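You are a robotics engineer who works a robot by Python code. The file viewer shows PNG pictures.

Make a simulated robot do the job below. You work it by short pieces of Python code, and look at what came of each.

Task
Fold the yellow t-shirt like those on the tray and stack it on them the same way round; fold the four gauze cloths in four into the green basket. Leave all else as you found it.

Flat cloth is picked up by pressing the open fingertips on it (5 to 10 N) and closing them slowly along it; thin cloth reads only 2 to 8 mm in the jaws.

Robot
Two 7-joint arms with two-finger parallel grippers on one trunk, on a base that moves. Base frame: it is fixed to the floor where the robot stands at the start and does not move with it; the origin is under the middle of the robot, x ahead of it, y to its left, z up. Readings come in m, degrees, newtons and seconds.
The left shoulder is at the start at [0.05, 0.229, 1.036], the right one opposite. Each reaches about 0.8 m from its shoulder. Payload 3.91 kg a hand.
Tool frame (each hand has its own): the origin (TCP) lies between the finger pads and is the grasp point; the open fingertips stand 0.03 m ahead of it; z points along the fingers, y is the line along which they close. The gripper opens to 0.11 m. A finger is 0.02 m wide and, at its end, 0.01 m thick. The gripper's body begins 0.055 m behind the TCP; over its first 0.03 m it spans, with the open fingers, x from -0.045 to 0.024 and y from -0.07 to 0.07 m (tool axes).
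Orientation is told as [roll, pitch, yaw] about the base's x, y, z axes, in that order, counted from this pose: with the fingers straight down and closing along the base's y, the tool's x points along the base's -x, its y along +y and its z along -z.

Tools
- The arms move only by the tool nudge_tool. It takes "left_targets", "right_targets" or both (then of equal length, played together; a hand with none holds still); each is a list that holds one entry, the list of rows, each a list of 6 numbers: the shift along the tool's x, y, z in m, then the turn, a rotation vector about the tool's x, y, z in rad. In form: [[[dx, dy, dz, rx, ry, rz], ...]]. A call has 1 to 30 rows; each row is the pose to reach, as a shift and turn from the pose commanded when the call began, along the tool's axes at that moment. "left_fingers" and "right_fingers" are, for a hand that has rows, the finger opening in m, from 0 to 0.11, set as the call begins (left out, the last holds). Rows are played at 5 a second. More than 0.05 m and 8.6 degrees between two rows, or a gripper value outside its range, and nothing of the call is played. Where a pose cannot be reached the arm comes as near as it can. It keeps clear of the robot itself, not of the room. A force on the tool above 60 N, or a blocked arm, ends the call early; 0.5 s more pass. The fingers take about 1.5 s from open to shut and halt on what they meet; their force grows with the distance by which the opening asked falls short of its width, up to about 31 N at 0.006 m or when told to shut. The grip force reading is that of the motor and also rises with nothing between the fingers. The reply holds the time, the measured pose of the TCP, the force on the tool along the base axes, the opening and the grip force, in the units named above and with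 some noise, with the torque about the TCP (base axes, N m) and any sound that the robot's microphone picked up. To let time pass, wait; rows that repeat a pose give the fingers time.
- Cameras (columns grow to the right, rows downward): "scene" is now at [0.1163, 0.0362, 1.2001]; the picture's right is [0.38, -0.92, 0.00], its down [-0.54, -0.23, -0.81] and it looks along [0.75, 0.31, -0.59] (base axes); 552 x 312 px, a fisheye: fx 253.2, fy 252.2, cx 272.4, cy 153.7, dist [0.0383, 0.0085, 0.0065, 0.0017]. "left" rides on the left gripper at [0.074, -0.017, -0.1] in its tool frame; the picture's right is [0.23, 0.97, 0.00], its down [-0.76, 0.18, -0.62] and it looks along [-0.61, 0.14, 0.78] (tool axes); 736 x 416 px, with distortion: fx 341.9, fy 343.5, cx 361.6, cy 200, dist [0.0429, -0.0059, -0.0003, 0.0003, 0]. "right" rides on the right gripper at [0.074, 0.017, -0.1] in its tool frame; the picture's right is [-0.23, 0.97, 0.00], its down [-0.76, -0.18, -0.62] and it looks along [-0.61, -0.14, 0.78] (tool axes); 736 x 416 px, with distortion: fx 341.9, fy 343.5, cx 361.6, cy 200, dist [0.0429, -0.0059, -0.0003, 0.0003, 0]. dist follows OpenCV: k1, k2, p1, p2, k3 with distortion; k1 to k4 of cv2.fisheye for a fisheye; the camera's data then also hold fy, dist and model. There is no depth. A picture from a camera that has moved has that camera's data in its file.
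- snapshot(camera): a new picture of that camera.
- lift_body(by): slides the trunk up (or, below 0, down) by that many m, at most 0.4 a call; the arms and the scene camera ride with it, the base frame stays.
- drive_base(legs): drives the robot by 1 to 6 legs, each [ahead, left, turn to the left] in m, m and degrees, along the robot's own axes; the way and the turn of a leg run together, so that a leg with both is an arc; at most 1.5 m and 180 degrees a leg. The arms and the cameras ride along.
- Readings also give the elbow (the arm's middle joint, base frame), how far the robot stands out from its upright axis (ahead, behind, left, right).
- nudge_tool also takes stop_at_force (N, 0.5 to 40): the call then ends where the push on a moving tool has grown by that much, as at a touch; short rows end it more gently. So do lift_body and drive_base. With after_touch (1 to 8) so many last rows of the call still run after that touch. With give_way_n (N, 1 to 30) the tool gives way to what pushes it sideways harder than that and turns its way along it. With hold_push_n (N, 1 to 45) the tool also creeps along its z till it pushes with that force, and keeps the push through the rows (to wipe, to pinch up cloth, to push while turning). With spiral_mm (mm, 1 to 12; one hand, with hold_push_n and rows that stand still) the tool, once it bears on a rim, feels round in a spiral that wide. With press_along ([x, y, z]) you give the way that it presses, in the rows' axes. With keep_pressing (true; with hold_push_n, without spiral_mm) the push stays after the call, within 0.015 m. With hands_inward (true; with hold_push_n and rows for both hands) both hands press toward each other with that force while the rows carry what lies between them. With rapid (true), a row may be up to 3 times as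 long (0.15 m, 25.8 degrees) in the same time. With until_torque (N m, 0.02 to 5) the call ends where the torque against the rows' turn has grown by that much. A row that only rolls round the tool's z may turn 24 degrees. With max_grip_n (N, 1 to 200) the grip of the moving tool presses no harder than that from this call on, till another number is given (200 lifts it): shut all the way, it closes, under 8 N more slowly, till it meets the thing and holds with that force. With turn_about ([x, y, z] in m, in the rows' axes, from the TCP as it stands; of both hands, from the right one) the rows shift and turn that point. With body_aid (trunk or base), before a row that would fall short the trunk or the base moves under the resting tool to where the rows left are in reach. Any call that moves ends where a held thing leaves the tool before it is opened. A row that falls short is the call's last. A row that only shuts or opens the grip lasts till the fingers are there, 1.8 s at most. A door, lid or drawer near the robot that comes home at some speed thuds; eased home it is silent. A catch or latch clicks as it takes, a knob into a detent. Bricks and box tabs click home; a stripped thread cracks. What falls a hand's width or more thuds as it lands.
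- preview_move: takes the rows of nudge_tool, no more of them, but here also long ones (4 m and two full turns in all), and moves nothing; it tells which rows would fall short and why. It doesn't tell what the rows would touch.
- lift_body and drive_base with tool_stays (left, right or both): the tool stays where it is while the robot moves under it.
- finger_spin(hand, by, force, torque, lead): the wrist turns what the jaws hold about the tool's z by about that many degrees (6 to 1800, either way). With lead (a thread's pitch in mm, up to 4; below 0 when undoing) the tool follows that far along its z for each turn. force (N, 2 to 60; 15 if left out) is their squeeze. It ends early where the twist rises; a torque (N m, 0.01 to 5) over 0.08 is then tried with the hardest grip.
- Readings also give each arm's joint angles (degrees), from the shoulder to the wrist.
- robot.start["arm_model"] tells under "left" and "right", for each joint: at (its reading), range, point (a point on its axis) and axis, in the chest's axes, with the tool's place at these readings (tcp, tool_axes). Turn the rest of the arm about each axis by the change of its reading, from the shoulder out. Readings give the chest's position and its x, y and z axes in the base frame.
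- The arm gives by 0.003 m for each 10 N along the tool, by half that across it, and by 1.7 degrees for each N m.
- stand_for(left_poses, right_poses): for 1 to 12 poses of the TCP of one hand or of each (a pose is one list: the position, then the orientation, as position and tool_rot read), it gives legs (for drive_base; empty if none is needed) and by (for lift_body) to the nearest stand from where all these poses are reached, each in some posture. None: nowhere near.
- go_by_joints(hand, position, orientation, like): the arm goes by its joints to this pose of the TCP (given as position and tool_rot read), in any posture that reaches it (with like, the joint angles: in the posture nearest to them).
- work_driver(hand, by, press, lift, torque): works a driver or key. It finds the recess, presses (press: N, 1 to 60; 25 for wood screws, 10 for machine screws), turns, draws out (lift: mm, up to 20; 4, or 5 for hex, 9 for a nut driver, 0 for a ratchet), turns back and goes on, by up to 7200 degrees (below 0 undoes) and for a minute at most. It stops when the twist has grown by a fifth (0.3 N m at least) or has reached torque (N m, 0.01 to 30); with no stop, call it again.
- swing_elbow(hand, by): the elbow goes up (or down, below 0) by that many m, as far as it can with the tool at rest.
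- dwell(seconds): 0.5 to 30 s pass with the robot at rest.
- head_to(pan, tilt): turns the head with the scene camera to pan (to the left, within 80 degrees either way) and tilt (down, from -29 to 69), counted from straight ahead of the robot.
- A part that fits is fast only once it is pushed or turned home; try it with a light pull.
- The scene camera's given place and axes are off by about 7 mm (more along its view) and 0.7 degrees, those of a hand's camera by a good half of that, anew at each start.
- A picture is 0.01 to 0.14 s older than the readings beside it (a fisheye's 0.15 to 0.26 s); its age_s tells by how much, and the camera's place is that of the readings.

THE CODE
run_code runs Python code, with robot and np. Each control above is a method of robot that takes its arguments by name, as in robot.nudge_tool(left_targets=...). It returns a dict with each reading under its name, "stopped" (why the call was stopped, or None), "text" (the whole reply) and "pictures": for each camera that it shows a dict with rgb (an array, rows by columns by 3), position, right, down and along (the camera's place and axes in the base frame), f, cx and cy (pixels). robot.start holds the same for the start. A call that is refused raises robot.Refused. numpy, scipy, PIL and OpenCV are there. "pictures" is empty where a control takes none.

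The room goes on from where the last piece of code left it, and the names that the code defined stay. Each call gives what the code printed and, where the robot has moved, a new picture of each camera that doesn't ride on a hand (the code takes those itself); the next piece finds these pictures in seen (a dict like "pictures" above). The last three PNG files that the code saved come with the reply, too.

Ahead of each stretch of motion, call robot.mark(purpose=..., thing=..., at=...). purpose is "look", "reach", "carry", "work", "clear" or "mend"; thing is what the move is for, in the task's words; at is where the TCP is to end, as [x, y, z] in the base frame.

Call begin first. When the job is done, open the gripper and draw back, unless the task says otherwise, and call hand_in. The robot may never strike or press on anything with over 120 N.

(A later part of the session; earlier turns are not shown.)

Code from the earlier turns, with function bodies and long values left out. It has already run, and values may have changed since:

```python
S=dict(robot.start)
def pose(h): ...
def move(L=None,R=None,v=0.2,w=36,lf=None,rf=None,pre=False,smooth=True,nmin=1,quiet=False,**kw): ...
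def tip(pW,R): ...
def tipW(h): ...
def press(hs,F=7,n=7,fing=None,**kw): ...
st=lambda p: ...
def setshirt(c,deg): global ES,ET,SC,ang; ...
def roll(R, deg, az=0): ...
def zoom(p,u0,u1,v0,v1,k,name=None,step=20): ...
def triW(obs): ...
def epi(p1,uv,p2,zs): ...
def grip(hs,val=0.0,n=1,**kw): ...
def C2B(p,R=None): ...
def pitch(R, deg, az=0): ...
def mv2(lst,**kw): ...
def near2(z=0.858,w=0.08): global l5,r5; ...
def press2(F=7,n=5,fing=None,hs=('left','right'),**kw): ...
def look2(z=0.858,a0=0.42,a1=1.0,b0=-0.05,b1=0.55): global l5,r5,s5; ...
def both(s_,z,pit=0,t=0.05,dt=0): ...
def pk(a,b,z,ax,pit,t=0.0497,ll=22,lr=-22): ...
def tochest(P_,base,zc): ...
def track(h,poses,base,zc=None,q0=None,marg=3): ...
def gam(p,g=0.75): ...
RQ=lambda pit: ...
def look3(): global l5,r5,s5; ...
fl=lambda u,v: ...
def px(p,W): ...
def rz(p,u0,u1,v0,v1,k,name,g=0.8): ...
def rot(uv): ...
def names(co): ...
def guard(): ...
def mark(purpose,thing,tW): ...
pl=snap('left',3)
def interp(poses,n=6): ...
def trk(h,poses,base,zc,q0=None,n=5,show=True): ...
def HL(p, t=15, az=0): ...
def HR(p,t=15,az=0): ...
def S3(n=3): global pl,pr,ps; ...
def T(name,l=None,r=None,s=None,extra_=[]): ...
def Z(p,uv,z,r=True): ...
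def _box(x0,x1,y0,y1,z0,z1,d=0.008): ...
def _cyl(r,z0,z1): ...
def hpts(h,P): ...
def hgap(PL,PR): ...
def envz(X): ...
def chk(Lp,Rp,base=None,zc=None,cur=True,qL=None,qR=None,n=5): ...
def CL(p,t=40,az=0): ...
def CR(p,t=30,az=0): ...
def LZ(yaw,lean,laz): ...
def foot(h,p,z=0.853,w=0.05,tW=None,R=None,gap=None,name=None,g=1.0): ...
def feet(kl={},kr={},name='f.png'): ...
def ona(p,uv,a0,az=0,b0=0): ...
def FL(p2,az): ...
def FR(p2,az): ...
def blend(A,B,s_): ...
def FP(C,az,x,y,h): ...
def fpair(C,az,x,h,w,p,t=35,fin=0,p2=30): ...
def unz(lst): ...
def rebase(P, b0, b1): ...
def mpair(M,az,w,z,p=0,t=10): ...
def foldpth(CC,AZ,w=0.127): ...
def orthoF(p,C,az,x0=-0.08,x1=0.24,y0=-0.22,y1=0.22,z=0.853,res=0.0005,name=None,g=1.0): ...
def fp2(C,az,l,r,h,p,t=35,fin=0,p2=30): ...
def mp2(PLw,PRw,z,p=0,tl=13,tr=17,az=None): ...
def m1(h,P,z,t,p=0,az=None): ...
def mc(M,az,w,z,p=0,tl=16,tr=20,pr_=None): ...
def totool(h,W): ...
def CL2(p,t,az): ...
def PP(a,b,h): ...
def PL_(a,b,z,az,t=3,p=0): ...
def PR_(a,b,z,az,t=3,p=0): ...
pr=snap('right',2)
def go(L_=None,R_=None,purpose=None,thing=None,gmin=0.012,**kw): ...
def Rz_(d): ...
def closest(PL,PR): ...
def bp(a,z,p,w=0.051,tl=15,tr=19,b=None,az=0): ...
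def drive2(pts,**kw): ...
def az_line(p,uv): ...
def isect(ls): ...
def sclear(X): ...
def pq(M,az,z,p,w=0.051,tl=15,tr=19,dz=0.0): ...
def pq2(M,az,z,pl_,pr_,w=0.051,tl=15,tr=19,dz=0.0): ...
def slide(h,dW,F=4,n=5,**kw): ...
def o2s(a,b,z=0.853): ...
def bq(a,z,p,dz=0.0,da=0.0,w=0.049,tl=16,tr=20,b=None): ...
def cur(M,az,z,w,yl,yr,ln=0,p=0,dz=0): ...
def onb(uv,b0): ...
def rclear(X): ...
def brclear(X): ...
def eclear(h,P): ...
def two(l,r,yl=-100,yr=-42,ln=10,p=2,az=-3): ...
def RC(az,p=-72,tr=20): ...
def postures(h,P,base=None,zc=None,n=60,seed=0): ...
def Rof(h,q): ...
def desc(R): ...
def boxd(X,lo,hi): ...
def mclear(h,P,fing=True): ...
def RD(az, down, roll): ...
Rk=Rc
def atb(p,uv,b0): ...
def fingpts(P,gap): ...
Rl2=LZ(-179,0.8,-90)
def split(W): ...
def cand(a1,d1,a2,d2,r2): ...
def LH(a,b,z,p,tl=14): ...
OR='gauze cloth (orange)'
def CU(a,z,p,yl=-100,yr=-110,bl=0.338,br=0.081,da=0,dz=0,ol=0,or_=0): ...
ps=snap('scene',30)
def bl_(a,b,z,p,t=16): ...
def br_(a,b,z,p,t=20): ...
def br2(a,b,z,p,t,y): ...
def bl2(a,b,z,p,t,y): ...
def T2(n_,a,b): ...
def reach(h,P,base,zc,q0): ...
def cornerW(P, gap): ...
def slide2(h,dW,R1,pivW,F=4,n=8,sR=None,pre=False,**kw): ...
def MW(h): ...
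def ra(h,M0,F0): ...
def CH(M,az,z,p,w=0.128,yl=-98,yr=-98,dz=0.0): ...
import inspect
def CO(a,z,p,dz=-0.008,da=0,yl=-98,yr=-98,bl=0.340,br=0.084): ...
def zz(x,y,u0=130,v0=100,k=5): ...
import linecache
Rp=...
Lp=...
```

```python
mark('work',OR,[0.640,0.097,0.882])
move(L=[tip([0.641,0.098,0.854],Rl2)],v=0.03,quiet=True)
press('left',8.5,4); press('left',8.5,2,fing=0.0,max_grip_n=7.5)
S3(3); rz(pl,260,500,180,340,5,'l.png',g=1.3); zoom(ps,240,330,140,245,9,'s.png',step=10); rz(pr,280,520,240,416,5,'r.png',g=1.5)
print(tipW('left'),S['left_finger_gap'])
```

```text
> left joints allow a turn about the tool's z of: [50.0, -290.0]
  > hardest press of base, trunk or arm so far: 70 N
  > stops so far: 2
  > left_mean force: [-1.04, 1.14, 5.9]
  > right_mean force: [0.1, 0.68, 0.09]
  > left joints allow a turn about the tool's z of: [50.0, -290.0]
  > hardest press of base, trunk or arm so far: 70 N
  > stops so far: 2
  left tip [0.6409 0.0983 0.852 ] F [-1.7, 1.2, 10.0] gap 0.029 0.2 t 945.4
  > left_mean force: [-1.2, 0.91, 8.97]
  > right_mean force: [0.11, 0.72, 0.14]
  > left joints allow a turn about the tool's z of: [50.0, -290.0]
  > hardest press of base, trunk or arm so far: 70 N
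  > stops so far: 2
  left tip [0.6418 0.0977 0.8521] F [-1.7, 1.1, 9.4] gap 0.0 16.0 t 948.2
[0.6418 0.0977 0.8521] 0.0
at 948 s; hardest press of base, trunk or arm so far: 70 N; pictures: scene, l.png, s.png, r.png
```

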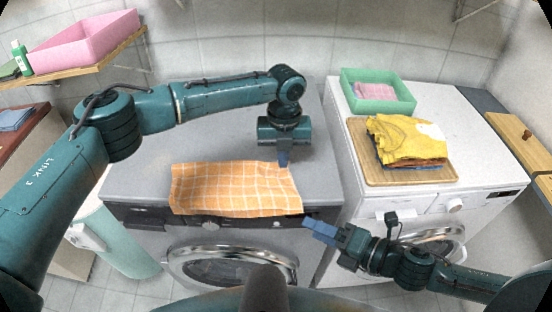

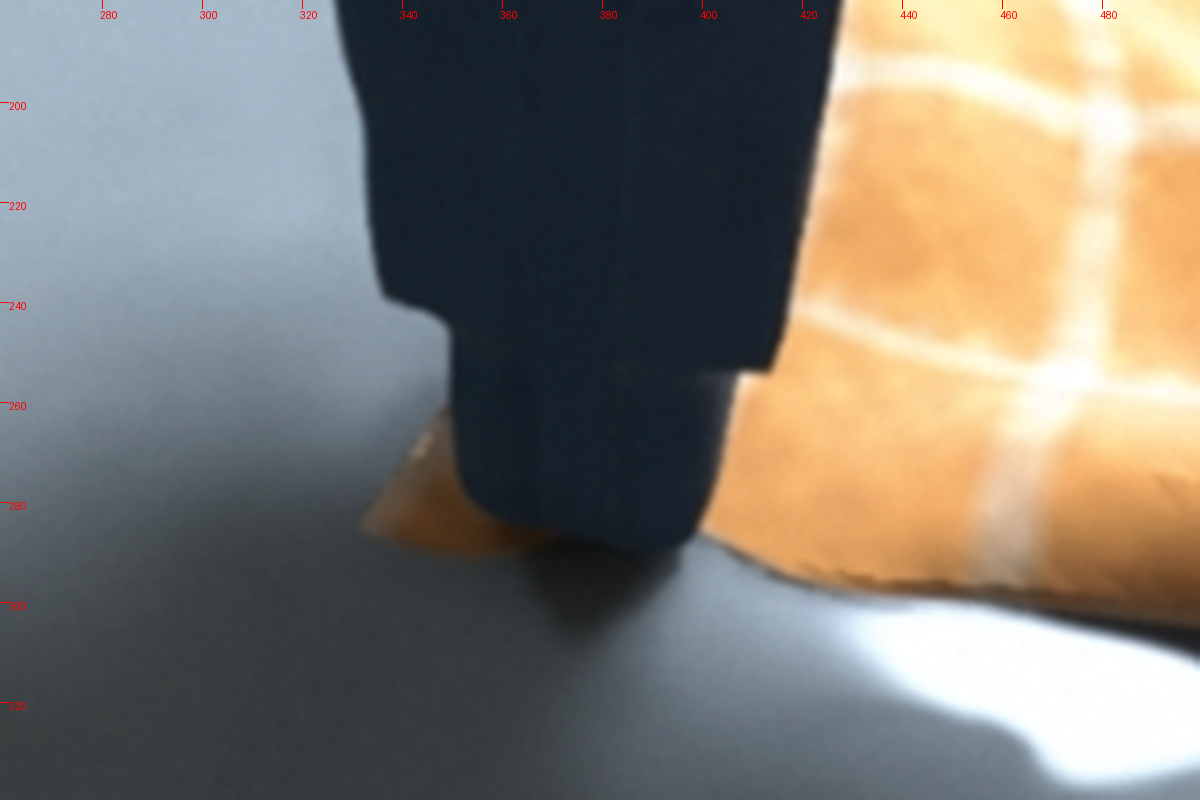

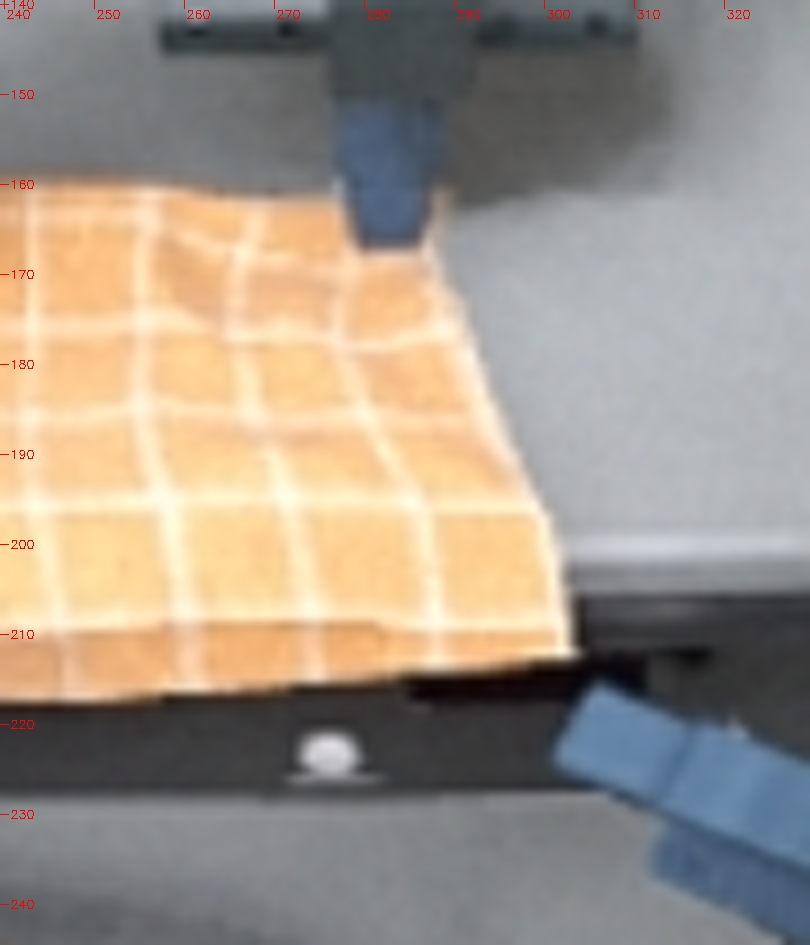

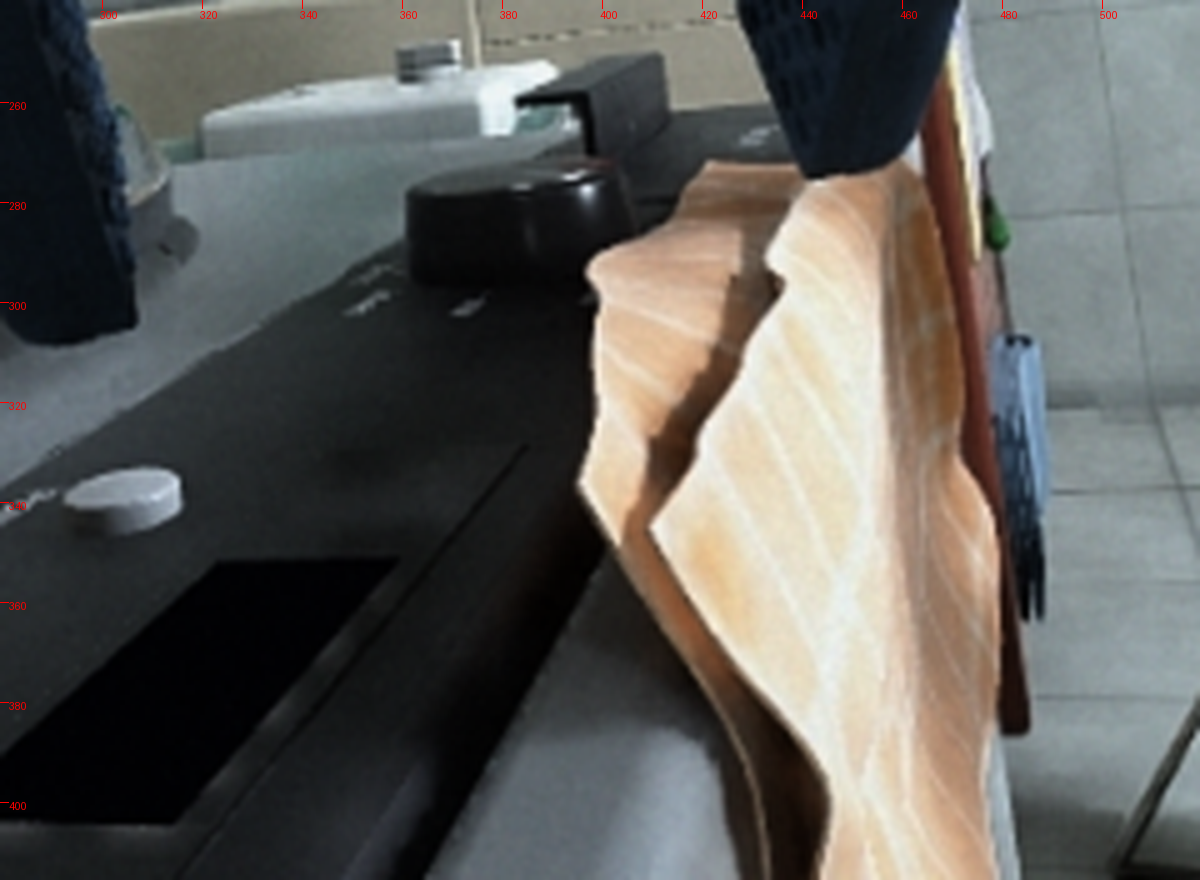

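```python
mark('mend',OR,[0.637,0.100,0.897])
move(L=[tip([0.641,0.098,0.868],Rl2)],v=0.04)
S3(3); rz(pl,260,500,180,340,5,'l.png',g=1.3); zoom(ps,240,330,140,245,9,'s.png',step=10)
print(tipW('left'),S['left_finger_gap'])
```

```text
> left joints allow a turn about the tool's z of: [50.0, -290.0]
  > hardest press of base, trunk or arm so far: 70 N
  > stops so far: 2
  > stopped in row 3 (left hand): the held thing left the tool; the commanded pose is now the measured one
STOPPED: stopped in row 3 (left hand): the held thing left the tool; the commanded pose is now the measured one
  left [0.5936, 0.2591, 0.8929] [0.7, -0.1, -164.2] F [-0.3, 1.0, 0.3] gap 0.0 15.9 q [84.4, 3.2, -94.1, 62.9, 87.5, -82.9, -119.6]
  t 949.3 base [0.0824, 0.1419, 15.4] chest [0.0817, 0.1429, 1.1498]
[0.64   0.0985 0.8629] 0.0
at 949 s; hardest press of base, trunk or arm so far: 70 N; pictures: scene, l.png, s.png
```

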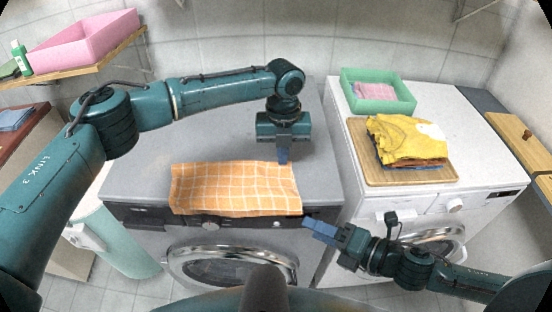

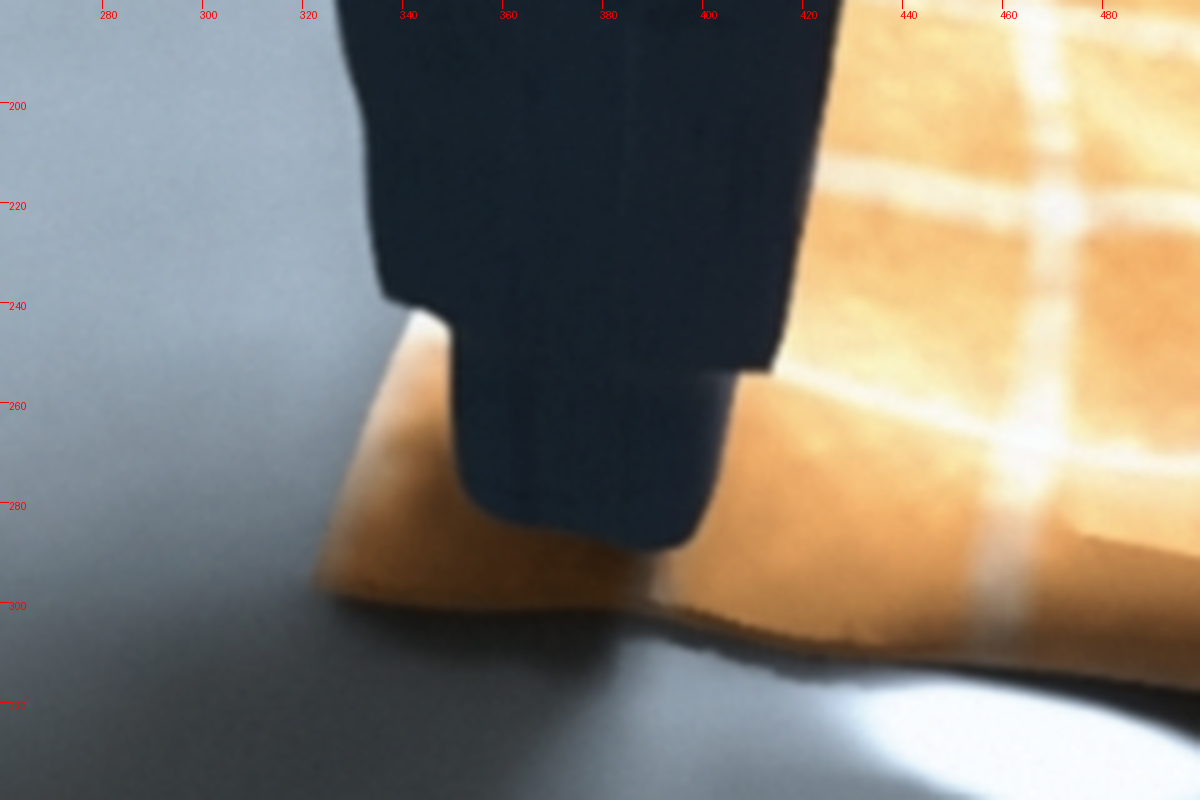

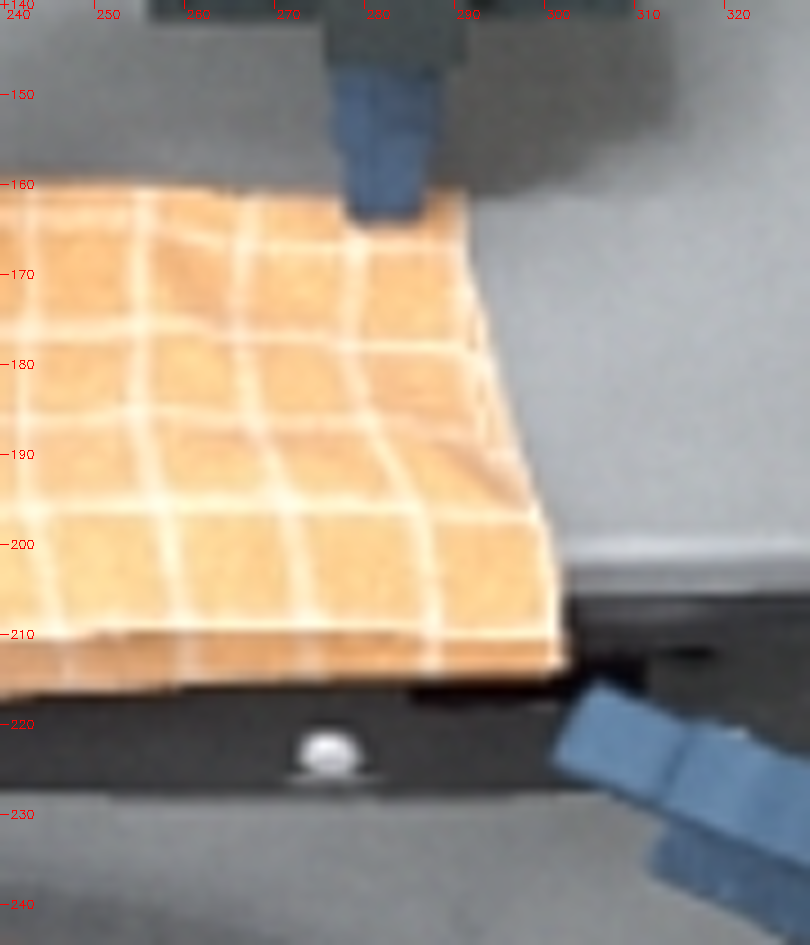

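```python
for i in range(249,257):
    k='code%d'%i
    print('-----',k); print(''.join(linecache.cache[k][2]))
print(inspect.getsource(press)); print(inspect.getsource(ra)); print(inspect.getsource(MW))
foot('left',pl,z=0.856,w=0.05,tW=[0.635,0.100,0.854],gap=0.029,name='f.png',g=2.0);
```

```text
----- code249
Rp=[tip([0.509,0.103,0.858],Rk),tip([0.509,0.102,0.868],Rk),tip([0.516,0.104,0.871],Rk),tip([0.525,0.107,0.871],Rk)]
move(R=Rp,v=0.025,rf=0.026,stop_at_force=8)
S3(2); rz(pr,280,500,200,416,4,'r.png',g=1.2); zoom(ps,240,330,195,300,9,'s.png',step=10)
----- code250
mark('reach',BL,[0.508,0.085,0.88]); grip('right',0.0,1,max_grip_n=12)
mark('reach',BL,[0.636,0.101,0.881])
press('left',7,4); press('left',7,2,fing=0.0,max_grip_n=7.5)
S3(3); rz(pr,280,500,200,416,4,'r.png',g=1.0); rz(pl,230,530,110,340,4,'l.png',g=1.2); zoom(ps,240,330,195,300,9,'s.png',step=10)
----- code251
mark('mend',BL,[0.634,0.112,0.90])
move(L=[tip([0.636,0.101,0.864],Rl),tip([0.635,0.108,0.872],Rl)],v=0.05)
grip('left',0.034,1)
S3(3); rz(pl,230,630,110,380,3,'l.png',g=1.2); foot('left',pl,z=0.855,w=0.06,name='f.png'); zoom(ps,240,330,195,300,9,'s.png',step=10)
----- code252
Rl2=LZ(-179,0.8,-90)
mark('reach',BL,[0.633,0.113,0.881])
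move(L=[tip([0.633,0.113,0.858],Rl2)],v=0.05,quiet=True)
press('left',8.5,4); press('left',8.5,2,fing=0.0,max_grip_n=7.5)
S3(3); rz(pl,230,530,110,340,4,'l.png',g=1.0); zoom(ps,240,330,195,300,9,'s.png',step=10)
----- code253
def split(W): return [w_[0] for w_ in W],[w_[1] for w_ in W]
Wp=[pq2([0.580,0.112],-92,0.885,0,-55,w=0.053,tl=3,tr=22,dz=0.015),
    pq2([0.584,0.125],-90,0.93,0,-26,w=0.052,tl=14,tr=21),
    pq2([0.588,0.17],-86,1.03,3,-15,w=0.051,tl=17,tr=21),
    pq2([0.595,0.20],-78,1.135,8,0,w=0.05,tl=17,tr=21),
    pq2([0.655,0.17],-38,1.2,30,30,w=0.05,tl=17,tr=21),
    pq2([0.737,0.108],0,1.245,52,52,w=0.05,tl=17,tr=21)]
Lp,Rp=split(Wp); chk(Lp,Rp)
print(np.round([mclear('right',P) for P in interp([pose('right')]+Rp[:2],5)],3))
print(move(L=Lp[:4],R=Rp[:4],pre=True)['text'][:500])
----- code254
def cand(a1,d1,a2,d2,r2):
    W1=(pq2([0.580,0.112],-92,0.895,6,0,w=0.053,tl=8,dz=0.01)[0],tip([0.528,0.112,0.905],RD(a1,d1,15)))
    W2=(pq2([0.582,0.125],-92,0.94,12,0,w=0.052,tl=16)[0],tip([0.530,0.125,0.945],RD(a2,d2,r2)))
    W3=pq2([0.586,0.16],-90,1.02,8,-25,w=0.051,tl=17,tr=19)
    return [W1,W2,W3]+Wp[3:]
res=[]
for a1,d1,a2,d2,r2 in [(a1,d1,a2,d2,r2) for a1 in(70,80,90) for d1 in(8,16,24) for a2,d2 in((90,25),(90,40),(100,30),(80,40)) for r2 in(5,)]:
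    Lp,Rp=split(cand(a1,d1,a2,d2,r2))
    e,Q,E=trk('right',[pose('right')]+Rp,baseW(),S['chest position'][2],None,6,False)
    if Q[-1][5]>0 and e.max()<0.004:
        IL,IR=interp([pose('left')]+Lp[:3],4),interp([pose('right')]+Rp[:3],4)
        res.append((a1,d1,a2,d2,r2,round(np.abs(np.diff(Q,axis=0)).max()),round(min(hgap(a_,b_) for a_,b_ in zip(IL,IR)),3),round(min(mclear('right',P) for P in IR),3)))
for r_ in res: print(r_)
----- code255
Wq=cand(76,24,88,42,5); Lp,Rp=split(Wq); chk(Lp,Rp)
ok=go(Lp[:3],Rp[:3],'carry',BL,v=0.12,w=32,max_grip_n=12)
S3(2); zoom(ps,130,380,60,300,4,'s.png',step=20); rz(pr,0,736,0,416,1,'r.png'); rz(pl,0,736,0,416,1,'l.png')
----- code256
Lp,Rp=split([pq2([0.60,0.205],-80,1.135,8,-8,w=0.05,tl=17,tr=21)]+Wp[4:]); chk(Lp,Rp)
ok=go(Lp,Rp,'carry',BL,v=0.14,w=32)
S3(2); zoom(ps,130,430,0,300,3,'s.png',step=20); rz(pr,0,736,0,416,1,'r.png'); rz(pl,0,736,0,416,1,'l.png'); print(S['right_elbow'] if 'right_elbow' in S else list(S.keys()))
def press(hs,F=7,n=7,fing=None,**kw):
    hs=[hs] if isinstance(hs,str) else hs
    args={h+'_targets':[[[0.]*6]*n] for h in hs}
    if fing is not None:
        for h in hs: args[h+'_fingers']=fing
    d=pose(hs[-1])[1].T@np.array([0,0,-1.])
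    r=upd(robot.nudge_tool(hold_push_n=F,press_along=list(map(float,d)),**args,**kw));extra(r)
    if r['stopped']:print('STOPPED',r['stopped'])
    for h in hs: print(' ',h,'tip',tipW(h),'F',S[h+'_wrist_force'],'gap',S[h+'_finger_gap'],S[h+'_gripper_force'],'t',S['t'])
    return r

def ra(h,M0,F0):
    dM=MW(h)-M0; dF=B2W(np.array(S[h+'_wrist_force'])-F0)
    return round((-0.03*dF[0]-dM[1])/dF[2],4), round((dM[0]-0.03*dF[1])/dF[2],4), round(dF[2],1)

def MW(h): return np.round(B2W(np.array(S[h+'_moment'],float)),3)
at 949 s; hardest press of base, trunk or arm so far: 70 N; pictures: f.png
```

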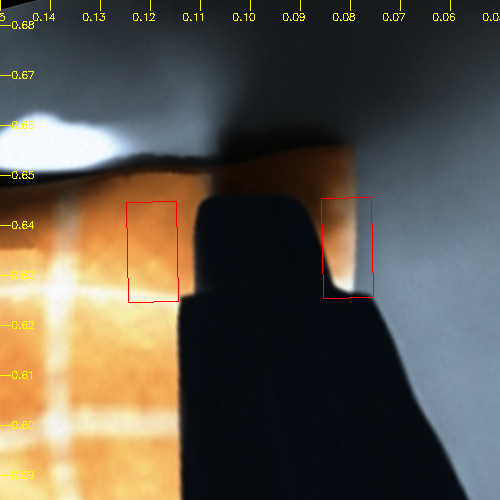

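```python
mark('mend',OR,[0.638,0.106,0.882])
move(L=[tip([0.639,0.102,0.870],Rl2),tip([0.638,0.106,0.870],Rl2)],v=0.012,lf=0.034,quiet=True,nmin=5)
print(S['left_finger_gap'])
if S['left_finger_gap']<0.032: grip('left',0.034,1)
move(L=[tip([0.638,0.106,0.858],Rl2)],v=0.04,quiet=True)
M0=MW('left');F0=np.array(S['left_wrist_force'])
press('left',8.5,5)
print(ra('left',M0,F0))
S3(3); foot('left',pl,z=0.854,w=0.05,name='f.png',g=2.0); rz(pl,260,500,180,340,5,'l.png',g=1.3)
```

```text
> left joints allow a turn about the tool's z of: [50.0, -290.0]
  > hardest press of base, trunk or arm so far: 70 N
  > stops so far: 2
0.0339
  > left joints allow a turn about the tool's z of: [50.0, -290.0]
  > hardest press of base, trunk or arm so far: 70 N
  > stops so far: 2
  > left_mean force: [-1.02, 1.45, 4.93]
  > right_mean force: [0.31, 0.53, 0.44]
  > left joints allow a turn about the tool's z of: [50.0, -290.0]
  > hardest press of base, trunk or arm so far: 70 N
  > stops so far: 2
  left tip [0.6385 0.1065 0.852 ] F [-1.8, 1.9, 10.0] gap 0.0339 0.2 t 953.2
(np.float64(-0.0038), np.float64(0.0024), np.float64(9.6))
at 953 s; hardest press of base, trunk or arm so far: 70 N; pictures: scene, f.png, l.png
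```

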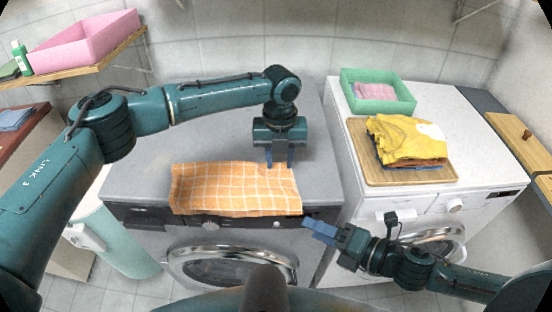

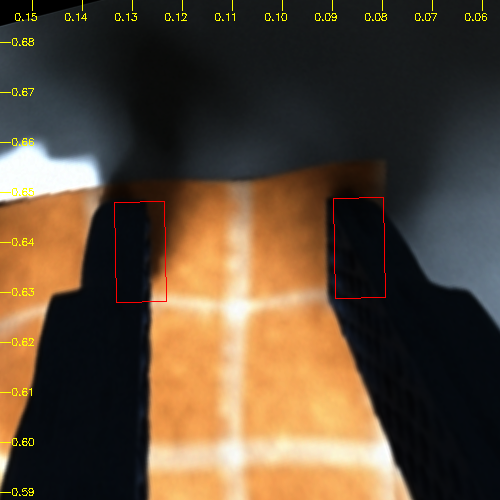

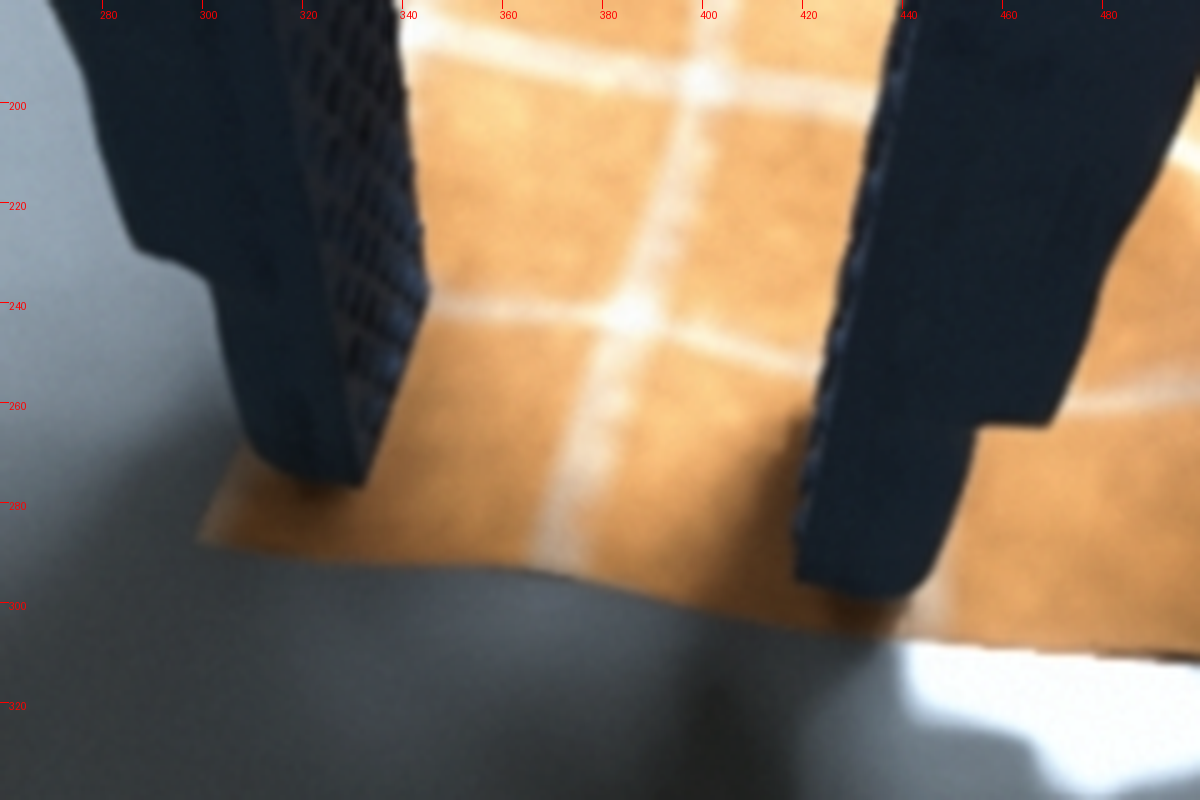

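```python
press('left',8.5,2,fing=0.0,max_grip_n=7.5)
S3(3); rz(pl,260,500,180,340,5,'l.png',g=1.3); zoom(ps,240,330,140,245,9,'s.png',step=10); rz(pr,280,520,240,416,5,'r.png',g=1.5)
print(tipW('left'),S['left_finger_gap'])
```

```text
> left_mean force: [-0.37, 0.73, 8.63]
  > right_mean force: [0.41, 0.5, 0.48]
  > left joints allow a turn about the tool's z of: [50.0, -290.0]
  > hardest press of base, trunk or arm so far: 70 N
  > stops so far: 2
  left tip [0.6389 0.1053 0.8521] F [-1.1, 0.7, 9.5] gap 0.002 16.2 t 956.0
[0.6389 0.1053 0.8521] 0.002
at 956 s; hardest press of base, trunk or arm so far: 70 N; pictures: scene, l.png, s.png, r.png
```

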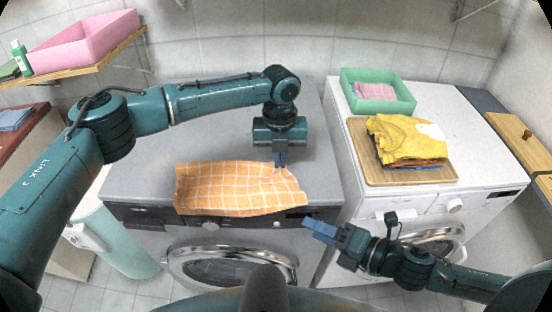

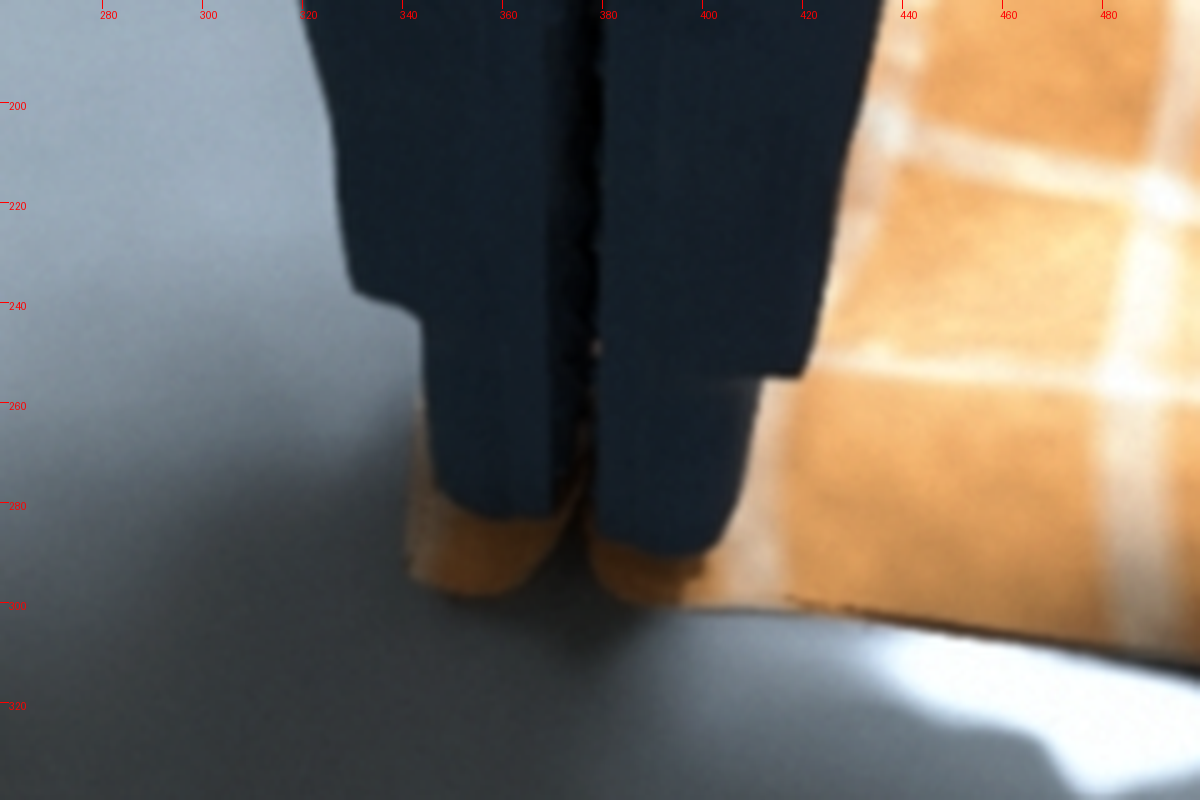

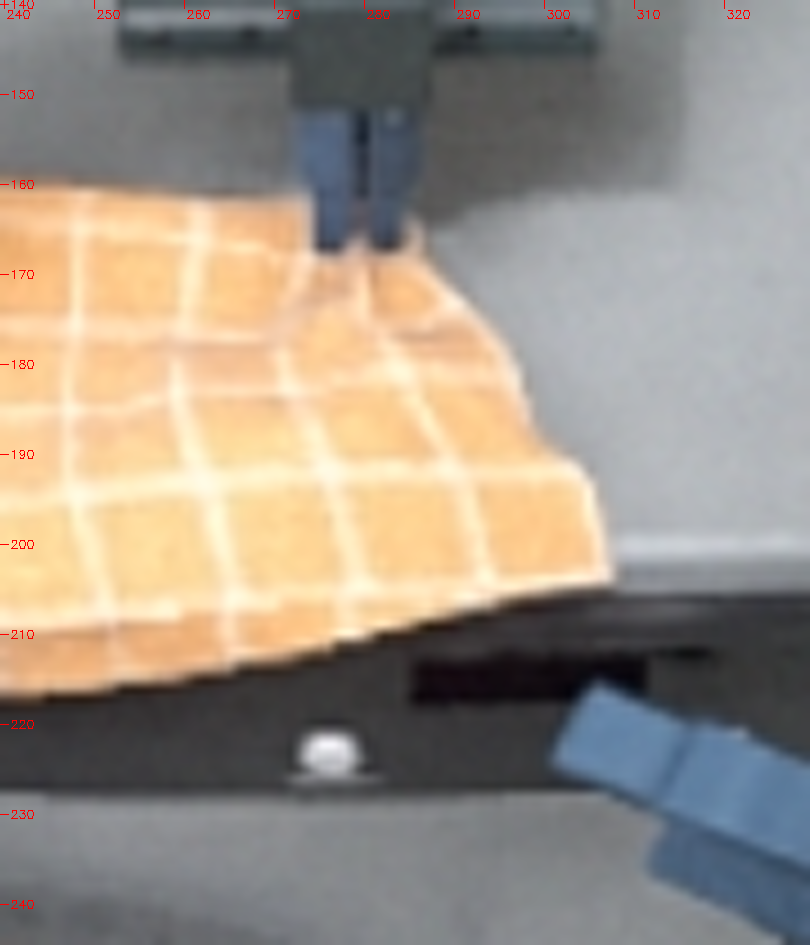

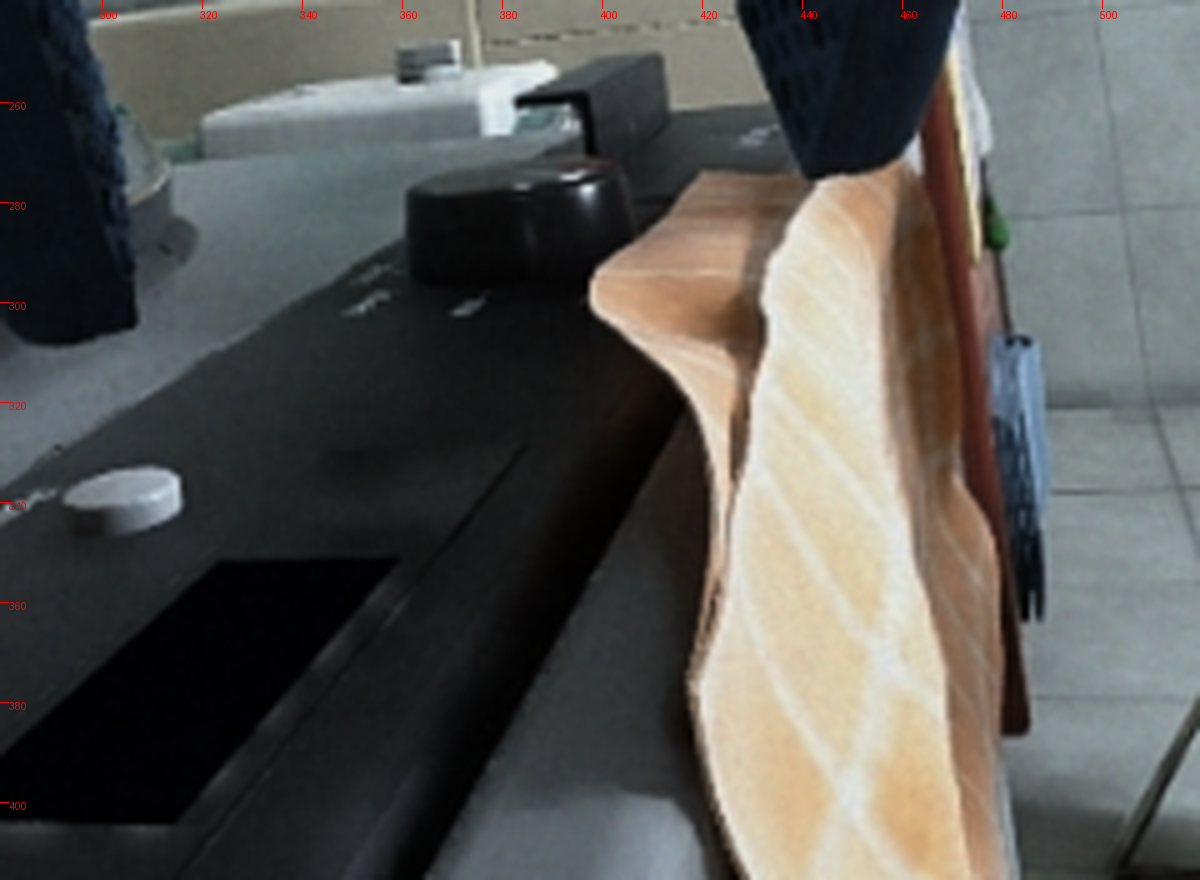

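```python
T('corner',r=(419,376),s=(307.5,204))
T('corner2',r=(421,385),s=(307.5,204))
print(Z(ps,(307.5,204),0.852,False),Z(ps,(307.5,204),0.862,False))
for uv,b0 in [((419,376),0.05),((421,358),0.08),((425,338),0.11),((430,416),0.053),((408,416),0.0)]: print(uv,atb(pr,uv,b0))
rz(pr,340,520,300,416,6,'r.png',g=1.3)
```

```text
corner [0.5263 0.0482 0.8514] [0.0017, 0.0017]
corner2 [0.5283 0.0476 0.8511] [0.0001, 0.0001]
[0.5279 0.0477 0.852 ] [0.5212 0.0493 0.862 ]
(419, 376) [0.5256 0.05   0.8502]
(421, 358) [0.5297 0.08   0.8459]
(425, 338) [0.5296 0.11   0.8437]
(430, 416) [0.5436 0.053  0.8522]
(408, 416) [ 0.5148 -0.      0.8563]
at 956 s; hardest press of base, trunk or arm so far: 70 N; pictures: r.png
```

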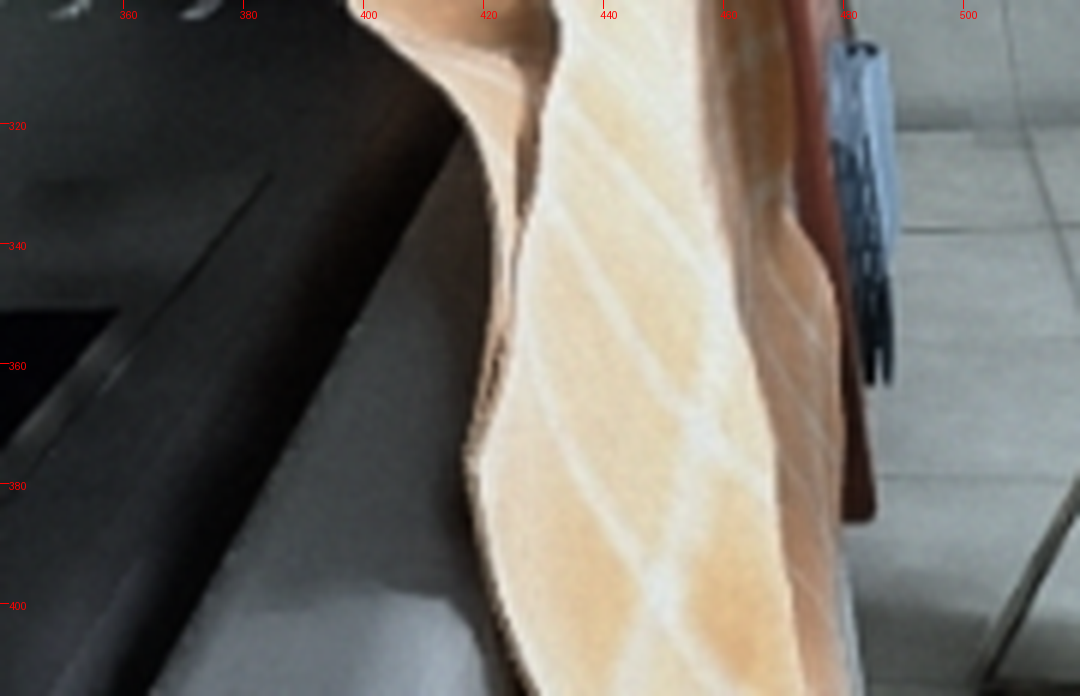

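```python
mark('work',OR,[0.611,0.108,0.887])
move(L=[tip([0.637,0.1055,0.856],Rl2),tip([0.611,0.108,0.857],Rl2)],v=0.03,max_grip_n=12)
S3(3); rz(pr,280,520,240,416,5,'r.png',g=1.5); zoom(ps,240,330,140,245,9,'s.png',step=10); print(S['left_finger_gap'])
```

```text
> left joints allow a turn about the tool's z of: [50.0, -290.0]
  > hardest press of base, trunk or arm so far: 70 N
  > stops so far: 2
  left [0.5625, 0.2618, 0.8829] [0.5, 0.2, -163.8] F [-0.3, 1.1, 0.6] gap 0.002 16.0 q [83.0, 8.1, -94.2, 73.9, 84.8, -82.6, -112.9]
  t 957.7 base [0.0824, 0.1419, 15.4] chest [0.0814, 0.1429, 1.1499]
0.002
at 958 s; hardest press of base, trunk or arm so far: 70 N; pictures: scene, r.png, s.png
```

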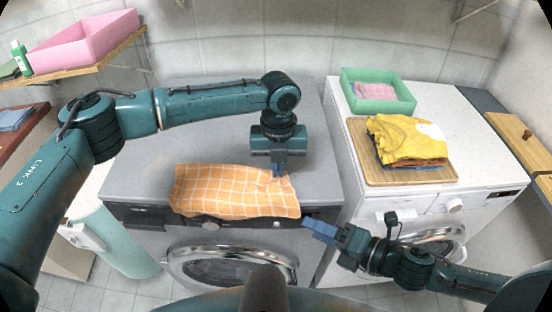

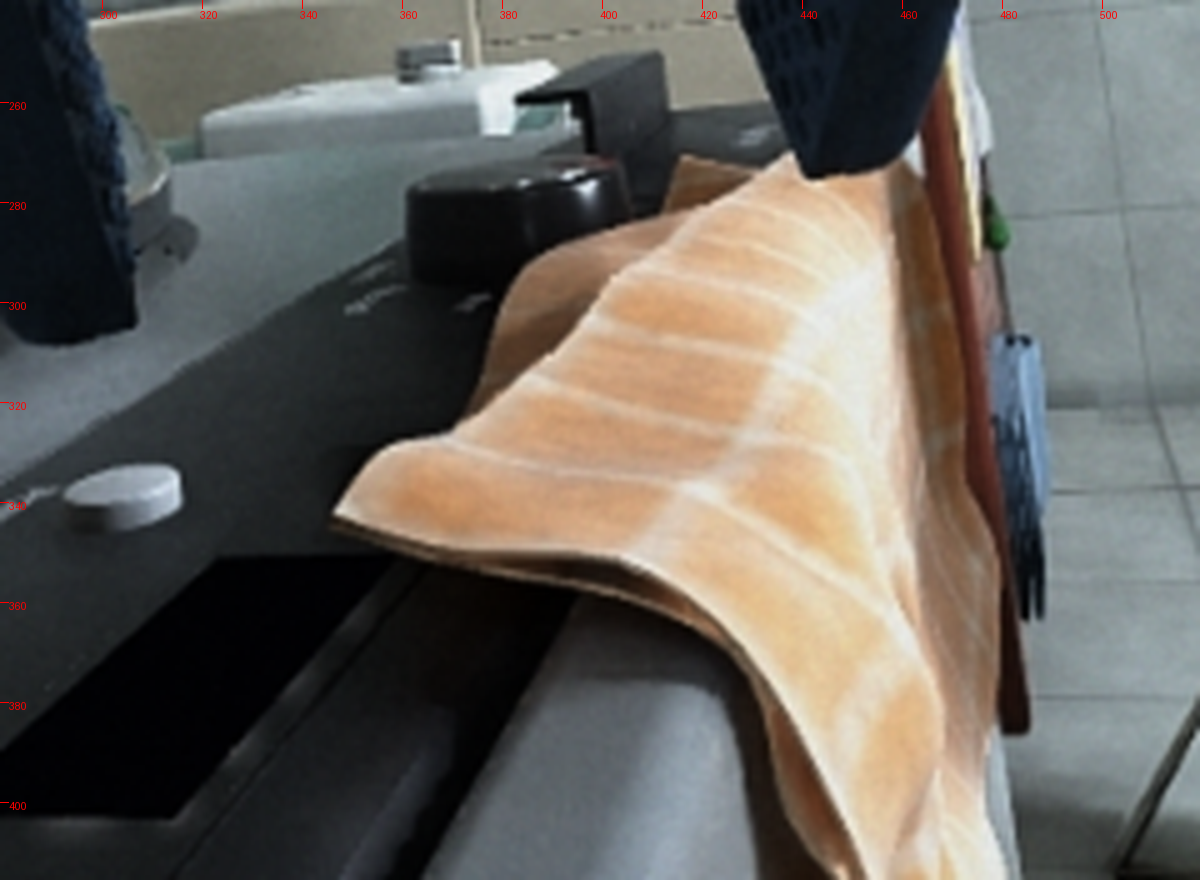

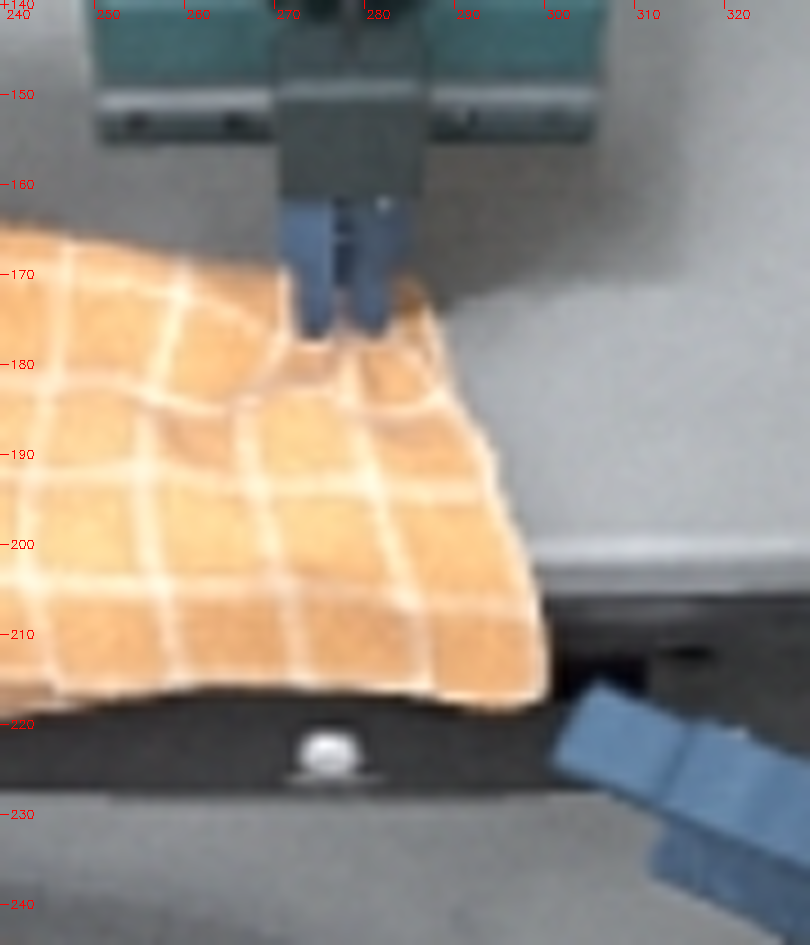

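```python
T('corner',r=(346,343),s=(300.3,217))
T('line1 edge',r=(405,351),s=(298.7,208))
T('hem 1 in',r=(370,327),s=(287,216.5))
T('hem 2 in',r=(386,314),s=(273,215.5))
for uv,b0 in [((357,330),0.075),((395,357),0.066),((425,368),0.07)]: print(uv,atb(pr,uv,b0))
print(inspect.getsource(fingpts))
for P in [tip([0.497,0.056,0.836],Rk),tip([0.5145,0.078,0.838],Rk)]:
    print(np.round(fingpts(P,0.058),3))
```

```text
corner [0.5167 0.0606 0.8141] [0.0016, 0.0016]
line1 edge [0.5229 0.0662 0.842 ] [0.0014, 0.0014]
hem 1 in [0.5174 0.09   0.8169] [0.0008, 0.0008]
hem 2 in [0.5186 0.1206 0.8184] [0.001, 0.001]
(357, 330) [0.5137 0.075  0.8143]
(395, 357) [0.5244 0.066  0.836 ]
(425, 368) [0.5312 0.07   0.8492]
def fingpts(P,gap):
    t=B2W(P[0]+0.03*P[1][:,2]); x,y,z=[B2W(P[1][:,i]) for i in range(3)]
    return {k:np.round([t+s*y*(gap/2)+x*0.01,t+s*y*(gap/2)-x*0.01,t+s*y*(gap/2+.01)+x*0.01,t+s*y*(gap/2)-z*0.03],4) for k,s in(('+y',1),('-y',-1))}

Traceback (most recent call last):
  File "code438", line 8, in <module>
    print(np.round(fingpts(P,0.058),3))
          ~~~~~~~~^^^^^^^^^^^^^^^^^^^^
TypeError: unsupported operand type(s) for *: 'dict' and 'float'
at 958 s; hardest press of base, trunk or arm so far: 70 N; pictures: none, as the robot has not moved
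```

```python
for P in [pose('right'),tip([0.497,0.056,0.830],Rk),tip([0.5145,0.078,0.832],Rk),tip([0.5155,0.082,0.855],Rk),tip([0.511,0.084,0.871],Rk),tip([0.509,0.086,0.881],Rk),tip([0.522,0.088,0.887],Rk)]:
    f=fingpts(P,0.058); print({k:v.tolist() for k,v in f.items()}, round(mclear('right',P),3))
for nm,uv,b0 in[('slab lower',(394,358),0.066),('slab top',(425,377),0.05),('button front',(296,339),0.111),('button base',(294,348),0.111),('display',(352,356),0.09),('panel top',(363,352),0.088)]: print(nm,atb(pr,uv,b0))
```

```text
{'+y': [[0.4881, 0.0277, 0.8129], [0.472, 0.038, 0.807], [0.4888, 0.0236, 0.8038], [0.4624, 0.0103, 0.8189]], '-y': [[0.4842, 0.0516, 0.8656], [0.468, 0.0619, 0.8597], [0.4835, 0.0557, 0.8747], [0.4585, 0.0342, 0.8715]]} 0.062
{'+y': [[0.5071, 0.039, 0.8066], [0.491, 0.0493, 0.8007], [0.5079, 0.0349, 0.7975], [0.4814, 0.0215, 0.8124]], '-y': [[0.503, 0.0627, 0.8593], [0.4869, 0.073, 0.8534], [0.5022, 0.0668, 0.8684], [0.4772, 0.0453, 0.8651]]} 0.043
{'+y': [[0.5246, 0.061, 0.8086], [0.5085, 0.0713, 0.8027], [0.5254, 0.0569, 0.7995], [0.4989, 0.0435, 0.8144]], '-y': [[0.5205, 0.0847, 0.8613], [0.5044, 0.095, 0.8554], [0.5197, 0.0888, 0.8704], [0.4947, 0.0673, 0.8671]]} 0.028
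{'+y': [[0.5256, 0.065, 0.8316], [0.5095, 0.0753, 0.8257], [0.5264, 0.0609, 0.8225], [0.4999, 0.0475, 0.8374]], '-y': [[0.5215, 0.0887, 0.8843], [0.5054, 0.099, 0.8784], [0.5207, 0.0928, 0.8934], [0.4957, 0.0713, 0.8901]]} 0.029
{'+y': [[0.5211, 0.067, 0.8476], [0.505, 0.0773, 0.8417], [0.5219, 0.0629, 0.8385], [0.4954, 0.0495, 0.8534]], '-y': [[0.517, 0.0907, 0.9003], [0.5009, 0.101, 0.8944], [0.5162, 0.0948, 0.9094], [0.4912, 0.0733, 0.9061]]} 0.04
{'+y': [[0.5191, 0.069, 0.8576], [0.503, 0.0793, 0.8517], [0.5199, 0.0649, 0.8485], [0.4934, 0.0515, 0.8634]], '-y': [[0.515, 0.0927, 0.9103], [0.4989, 0.103, 0.9044], [0.5142, 0.0968, 0.9194], [0.4892, 0.0753, 0.9161]]} 0.049
{'+y': [[0.5321, 0.071, 0.8636], [0.516, 0.0813, 0.8577], [0.5329, 0.0669, 0.8545], [0.5064, 0.0535, 0.8694]], '-y': [[0.528, 0.0947, 0.9163], [0.5119, 0.105, 0.9104], [0.5272, 0.0988, 0.9254], [0.5022, 0.0773, 0.9221]]} 0.037
slab lower [0.5248 0.066  0.8354]
slab top [0.5266 0.05   0.8527]
button front [0.5292 0.111  0.7555]
button base [0.5351 0.111  0.7533]
display [0.5329 0.09   0.8035]
panel top [0.53   0.088  0.8113]
at 958 s; hardest press of base, trunk or arm so far: 70 N; pictures: none, as the robot has not moved
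```

```python
Rp=[tip([0.497,0.058,0.830],Rk),tip([0.5150,0.083,0.832],Rk),tip([0.5155,0.088,0.843],Rk)]
Lp=[tip([0.617,0.108,0.857],Rl2),tip([0.620,0.108,0.857],Rl2),tip([0.620,0.108,0.857],Rl2)]
mark('reach',OR,[0.506,0.066,0.874]); move(L=Lp,R=Rp,v=0.06,stop_at_force=6)
S3(2); rz(pr,240,540,200,416,4,'r.png',g=1.3); zoom(ps,240,330,150,255,9,'s.png',step=10)
```

```text
> left joints allow a turn about the tool's z of: [50.0, -290.0]
  > right joints allow a turn about the tool's z of: [280.0, -190.0]
  > hardest press of base, trunk or arm so far: 70 N
  > stops so far: 2
  left [0.5713, 0.2628, 0.8871] [0.8, -0.3, -164.5] F [-0.6, 1.2, 0.3] gap 0.002 16.0 q [83.1, 7.1, -93.5, 70.9, 85.5, -83.1, -115.7]
  right [0.4641, 0.1905, 0.8517] [-71.8, 17.1, 162.4] F [0.5, 0.5, -0.1] gap 0.0577 0.1 q [21.5, 51.7, -66.1, 122.8, -12.2, -17.0, -53.3]
  t 961.1 base [0.0824, 0.1419, 15.4] chest [0.0814, 0.1429, 1.1499]
at 961 s; hardest press of base, trunk or arm so far: 70 N; pictures: scene, r.png, s.png
```

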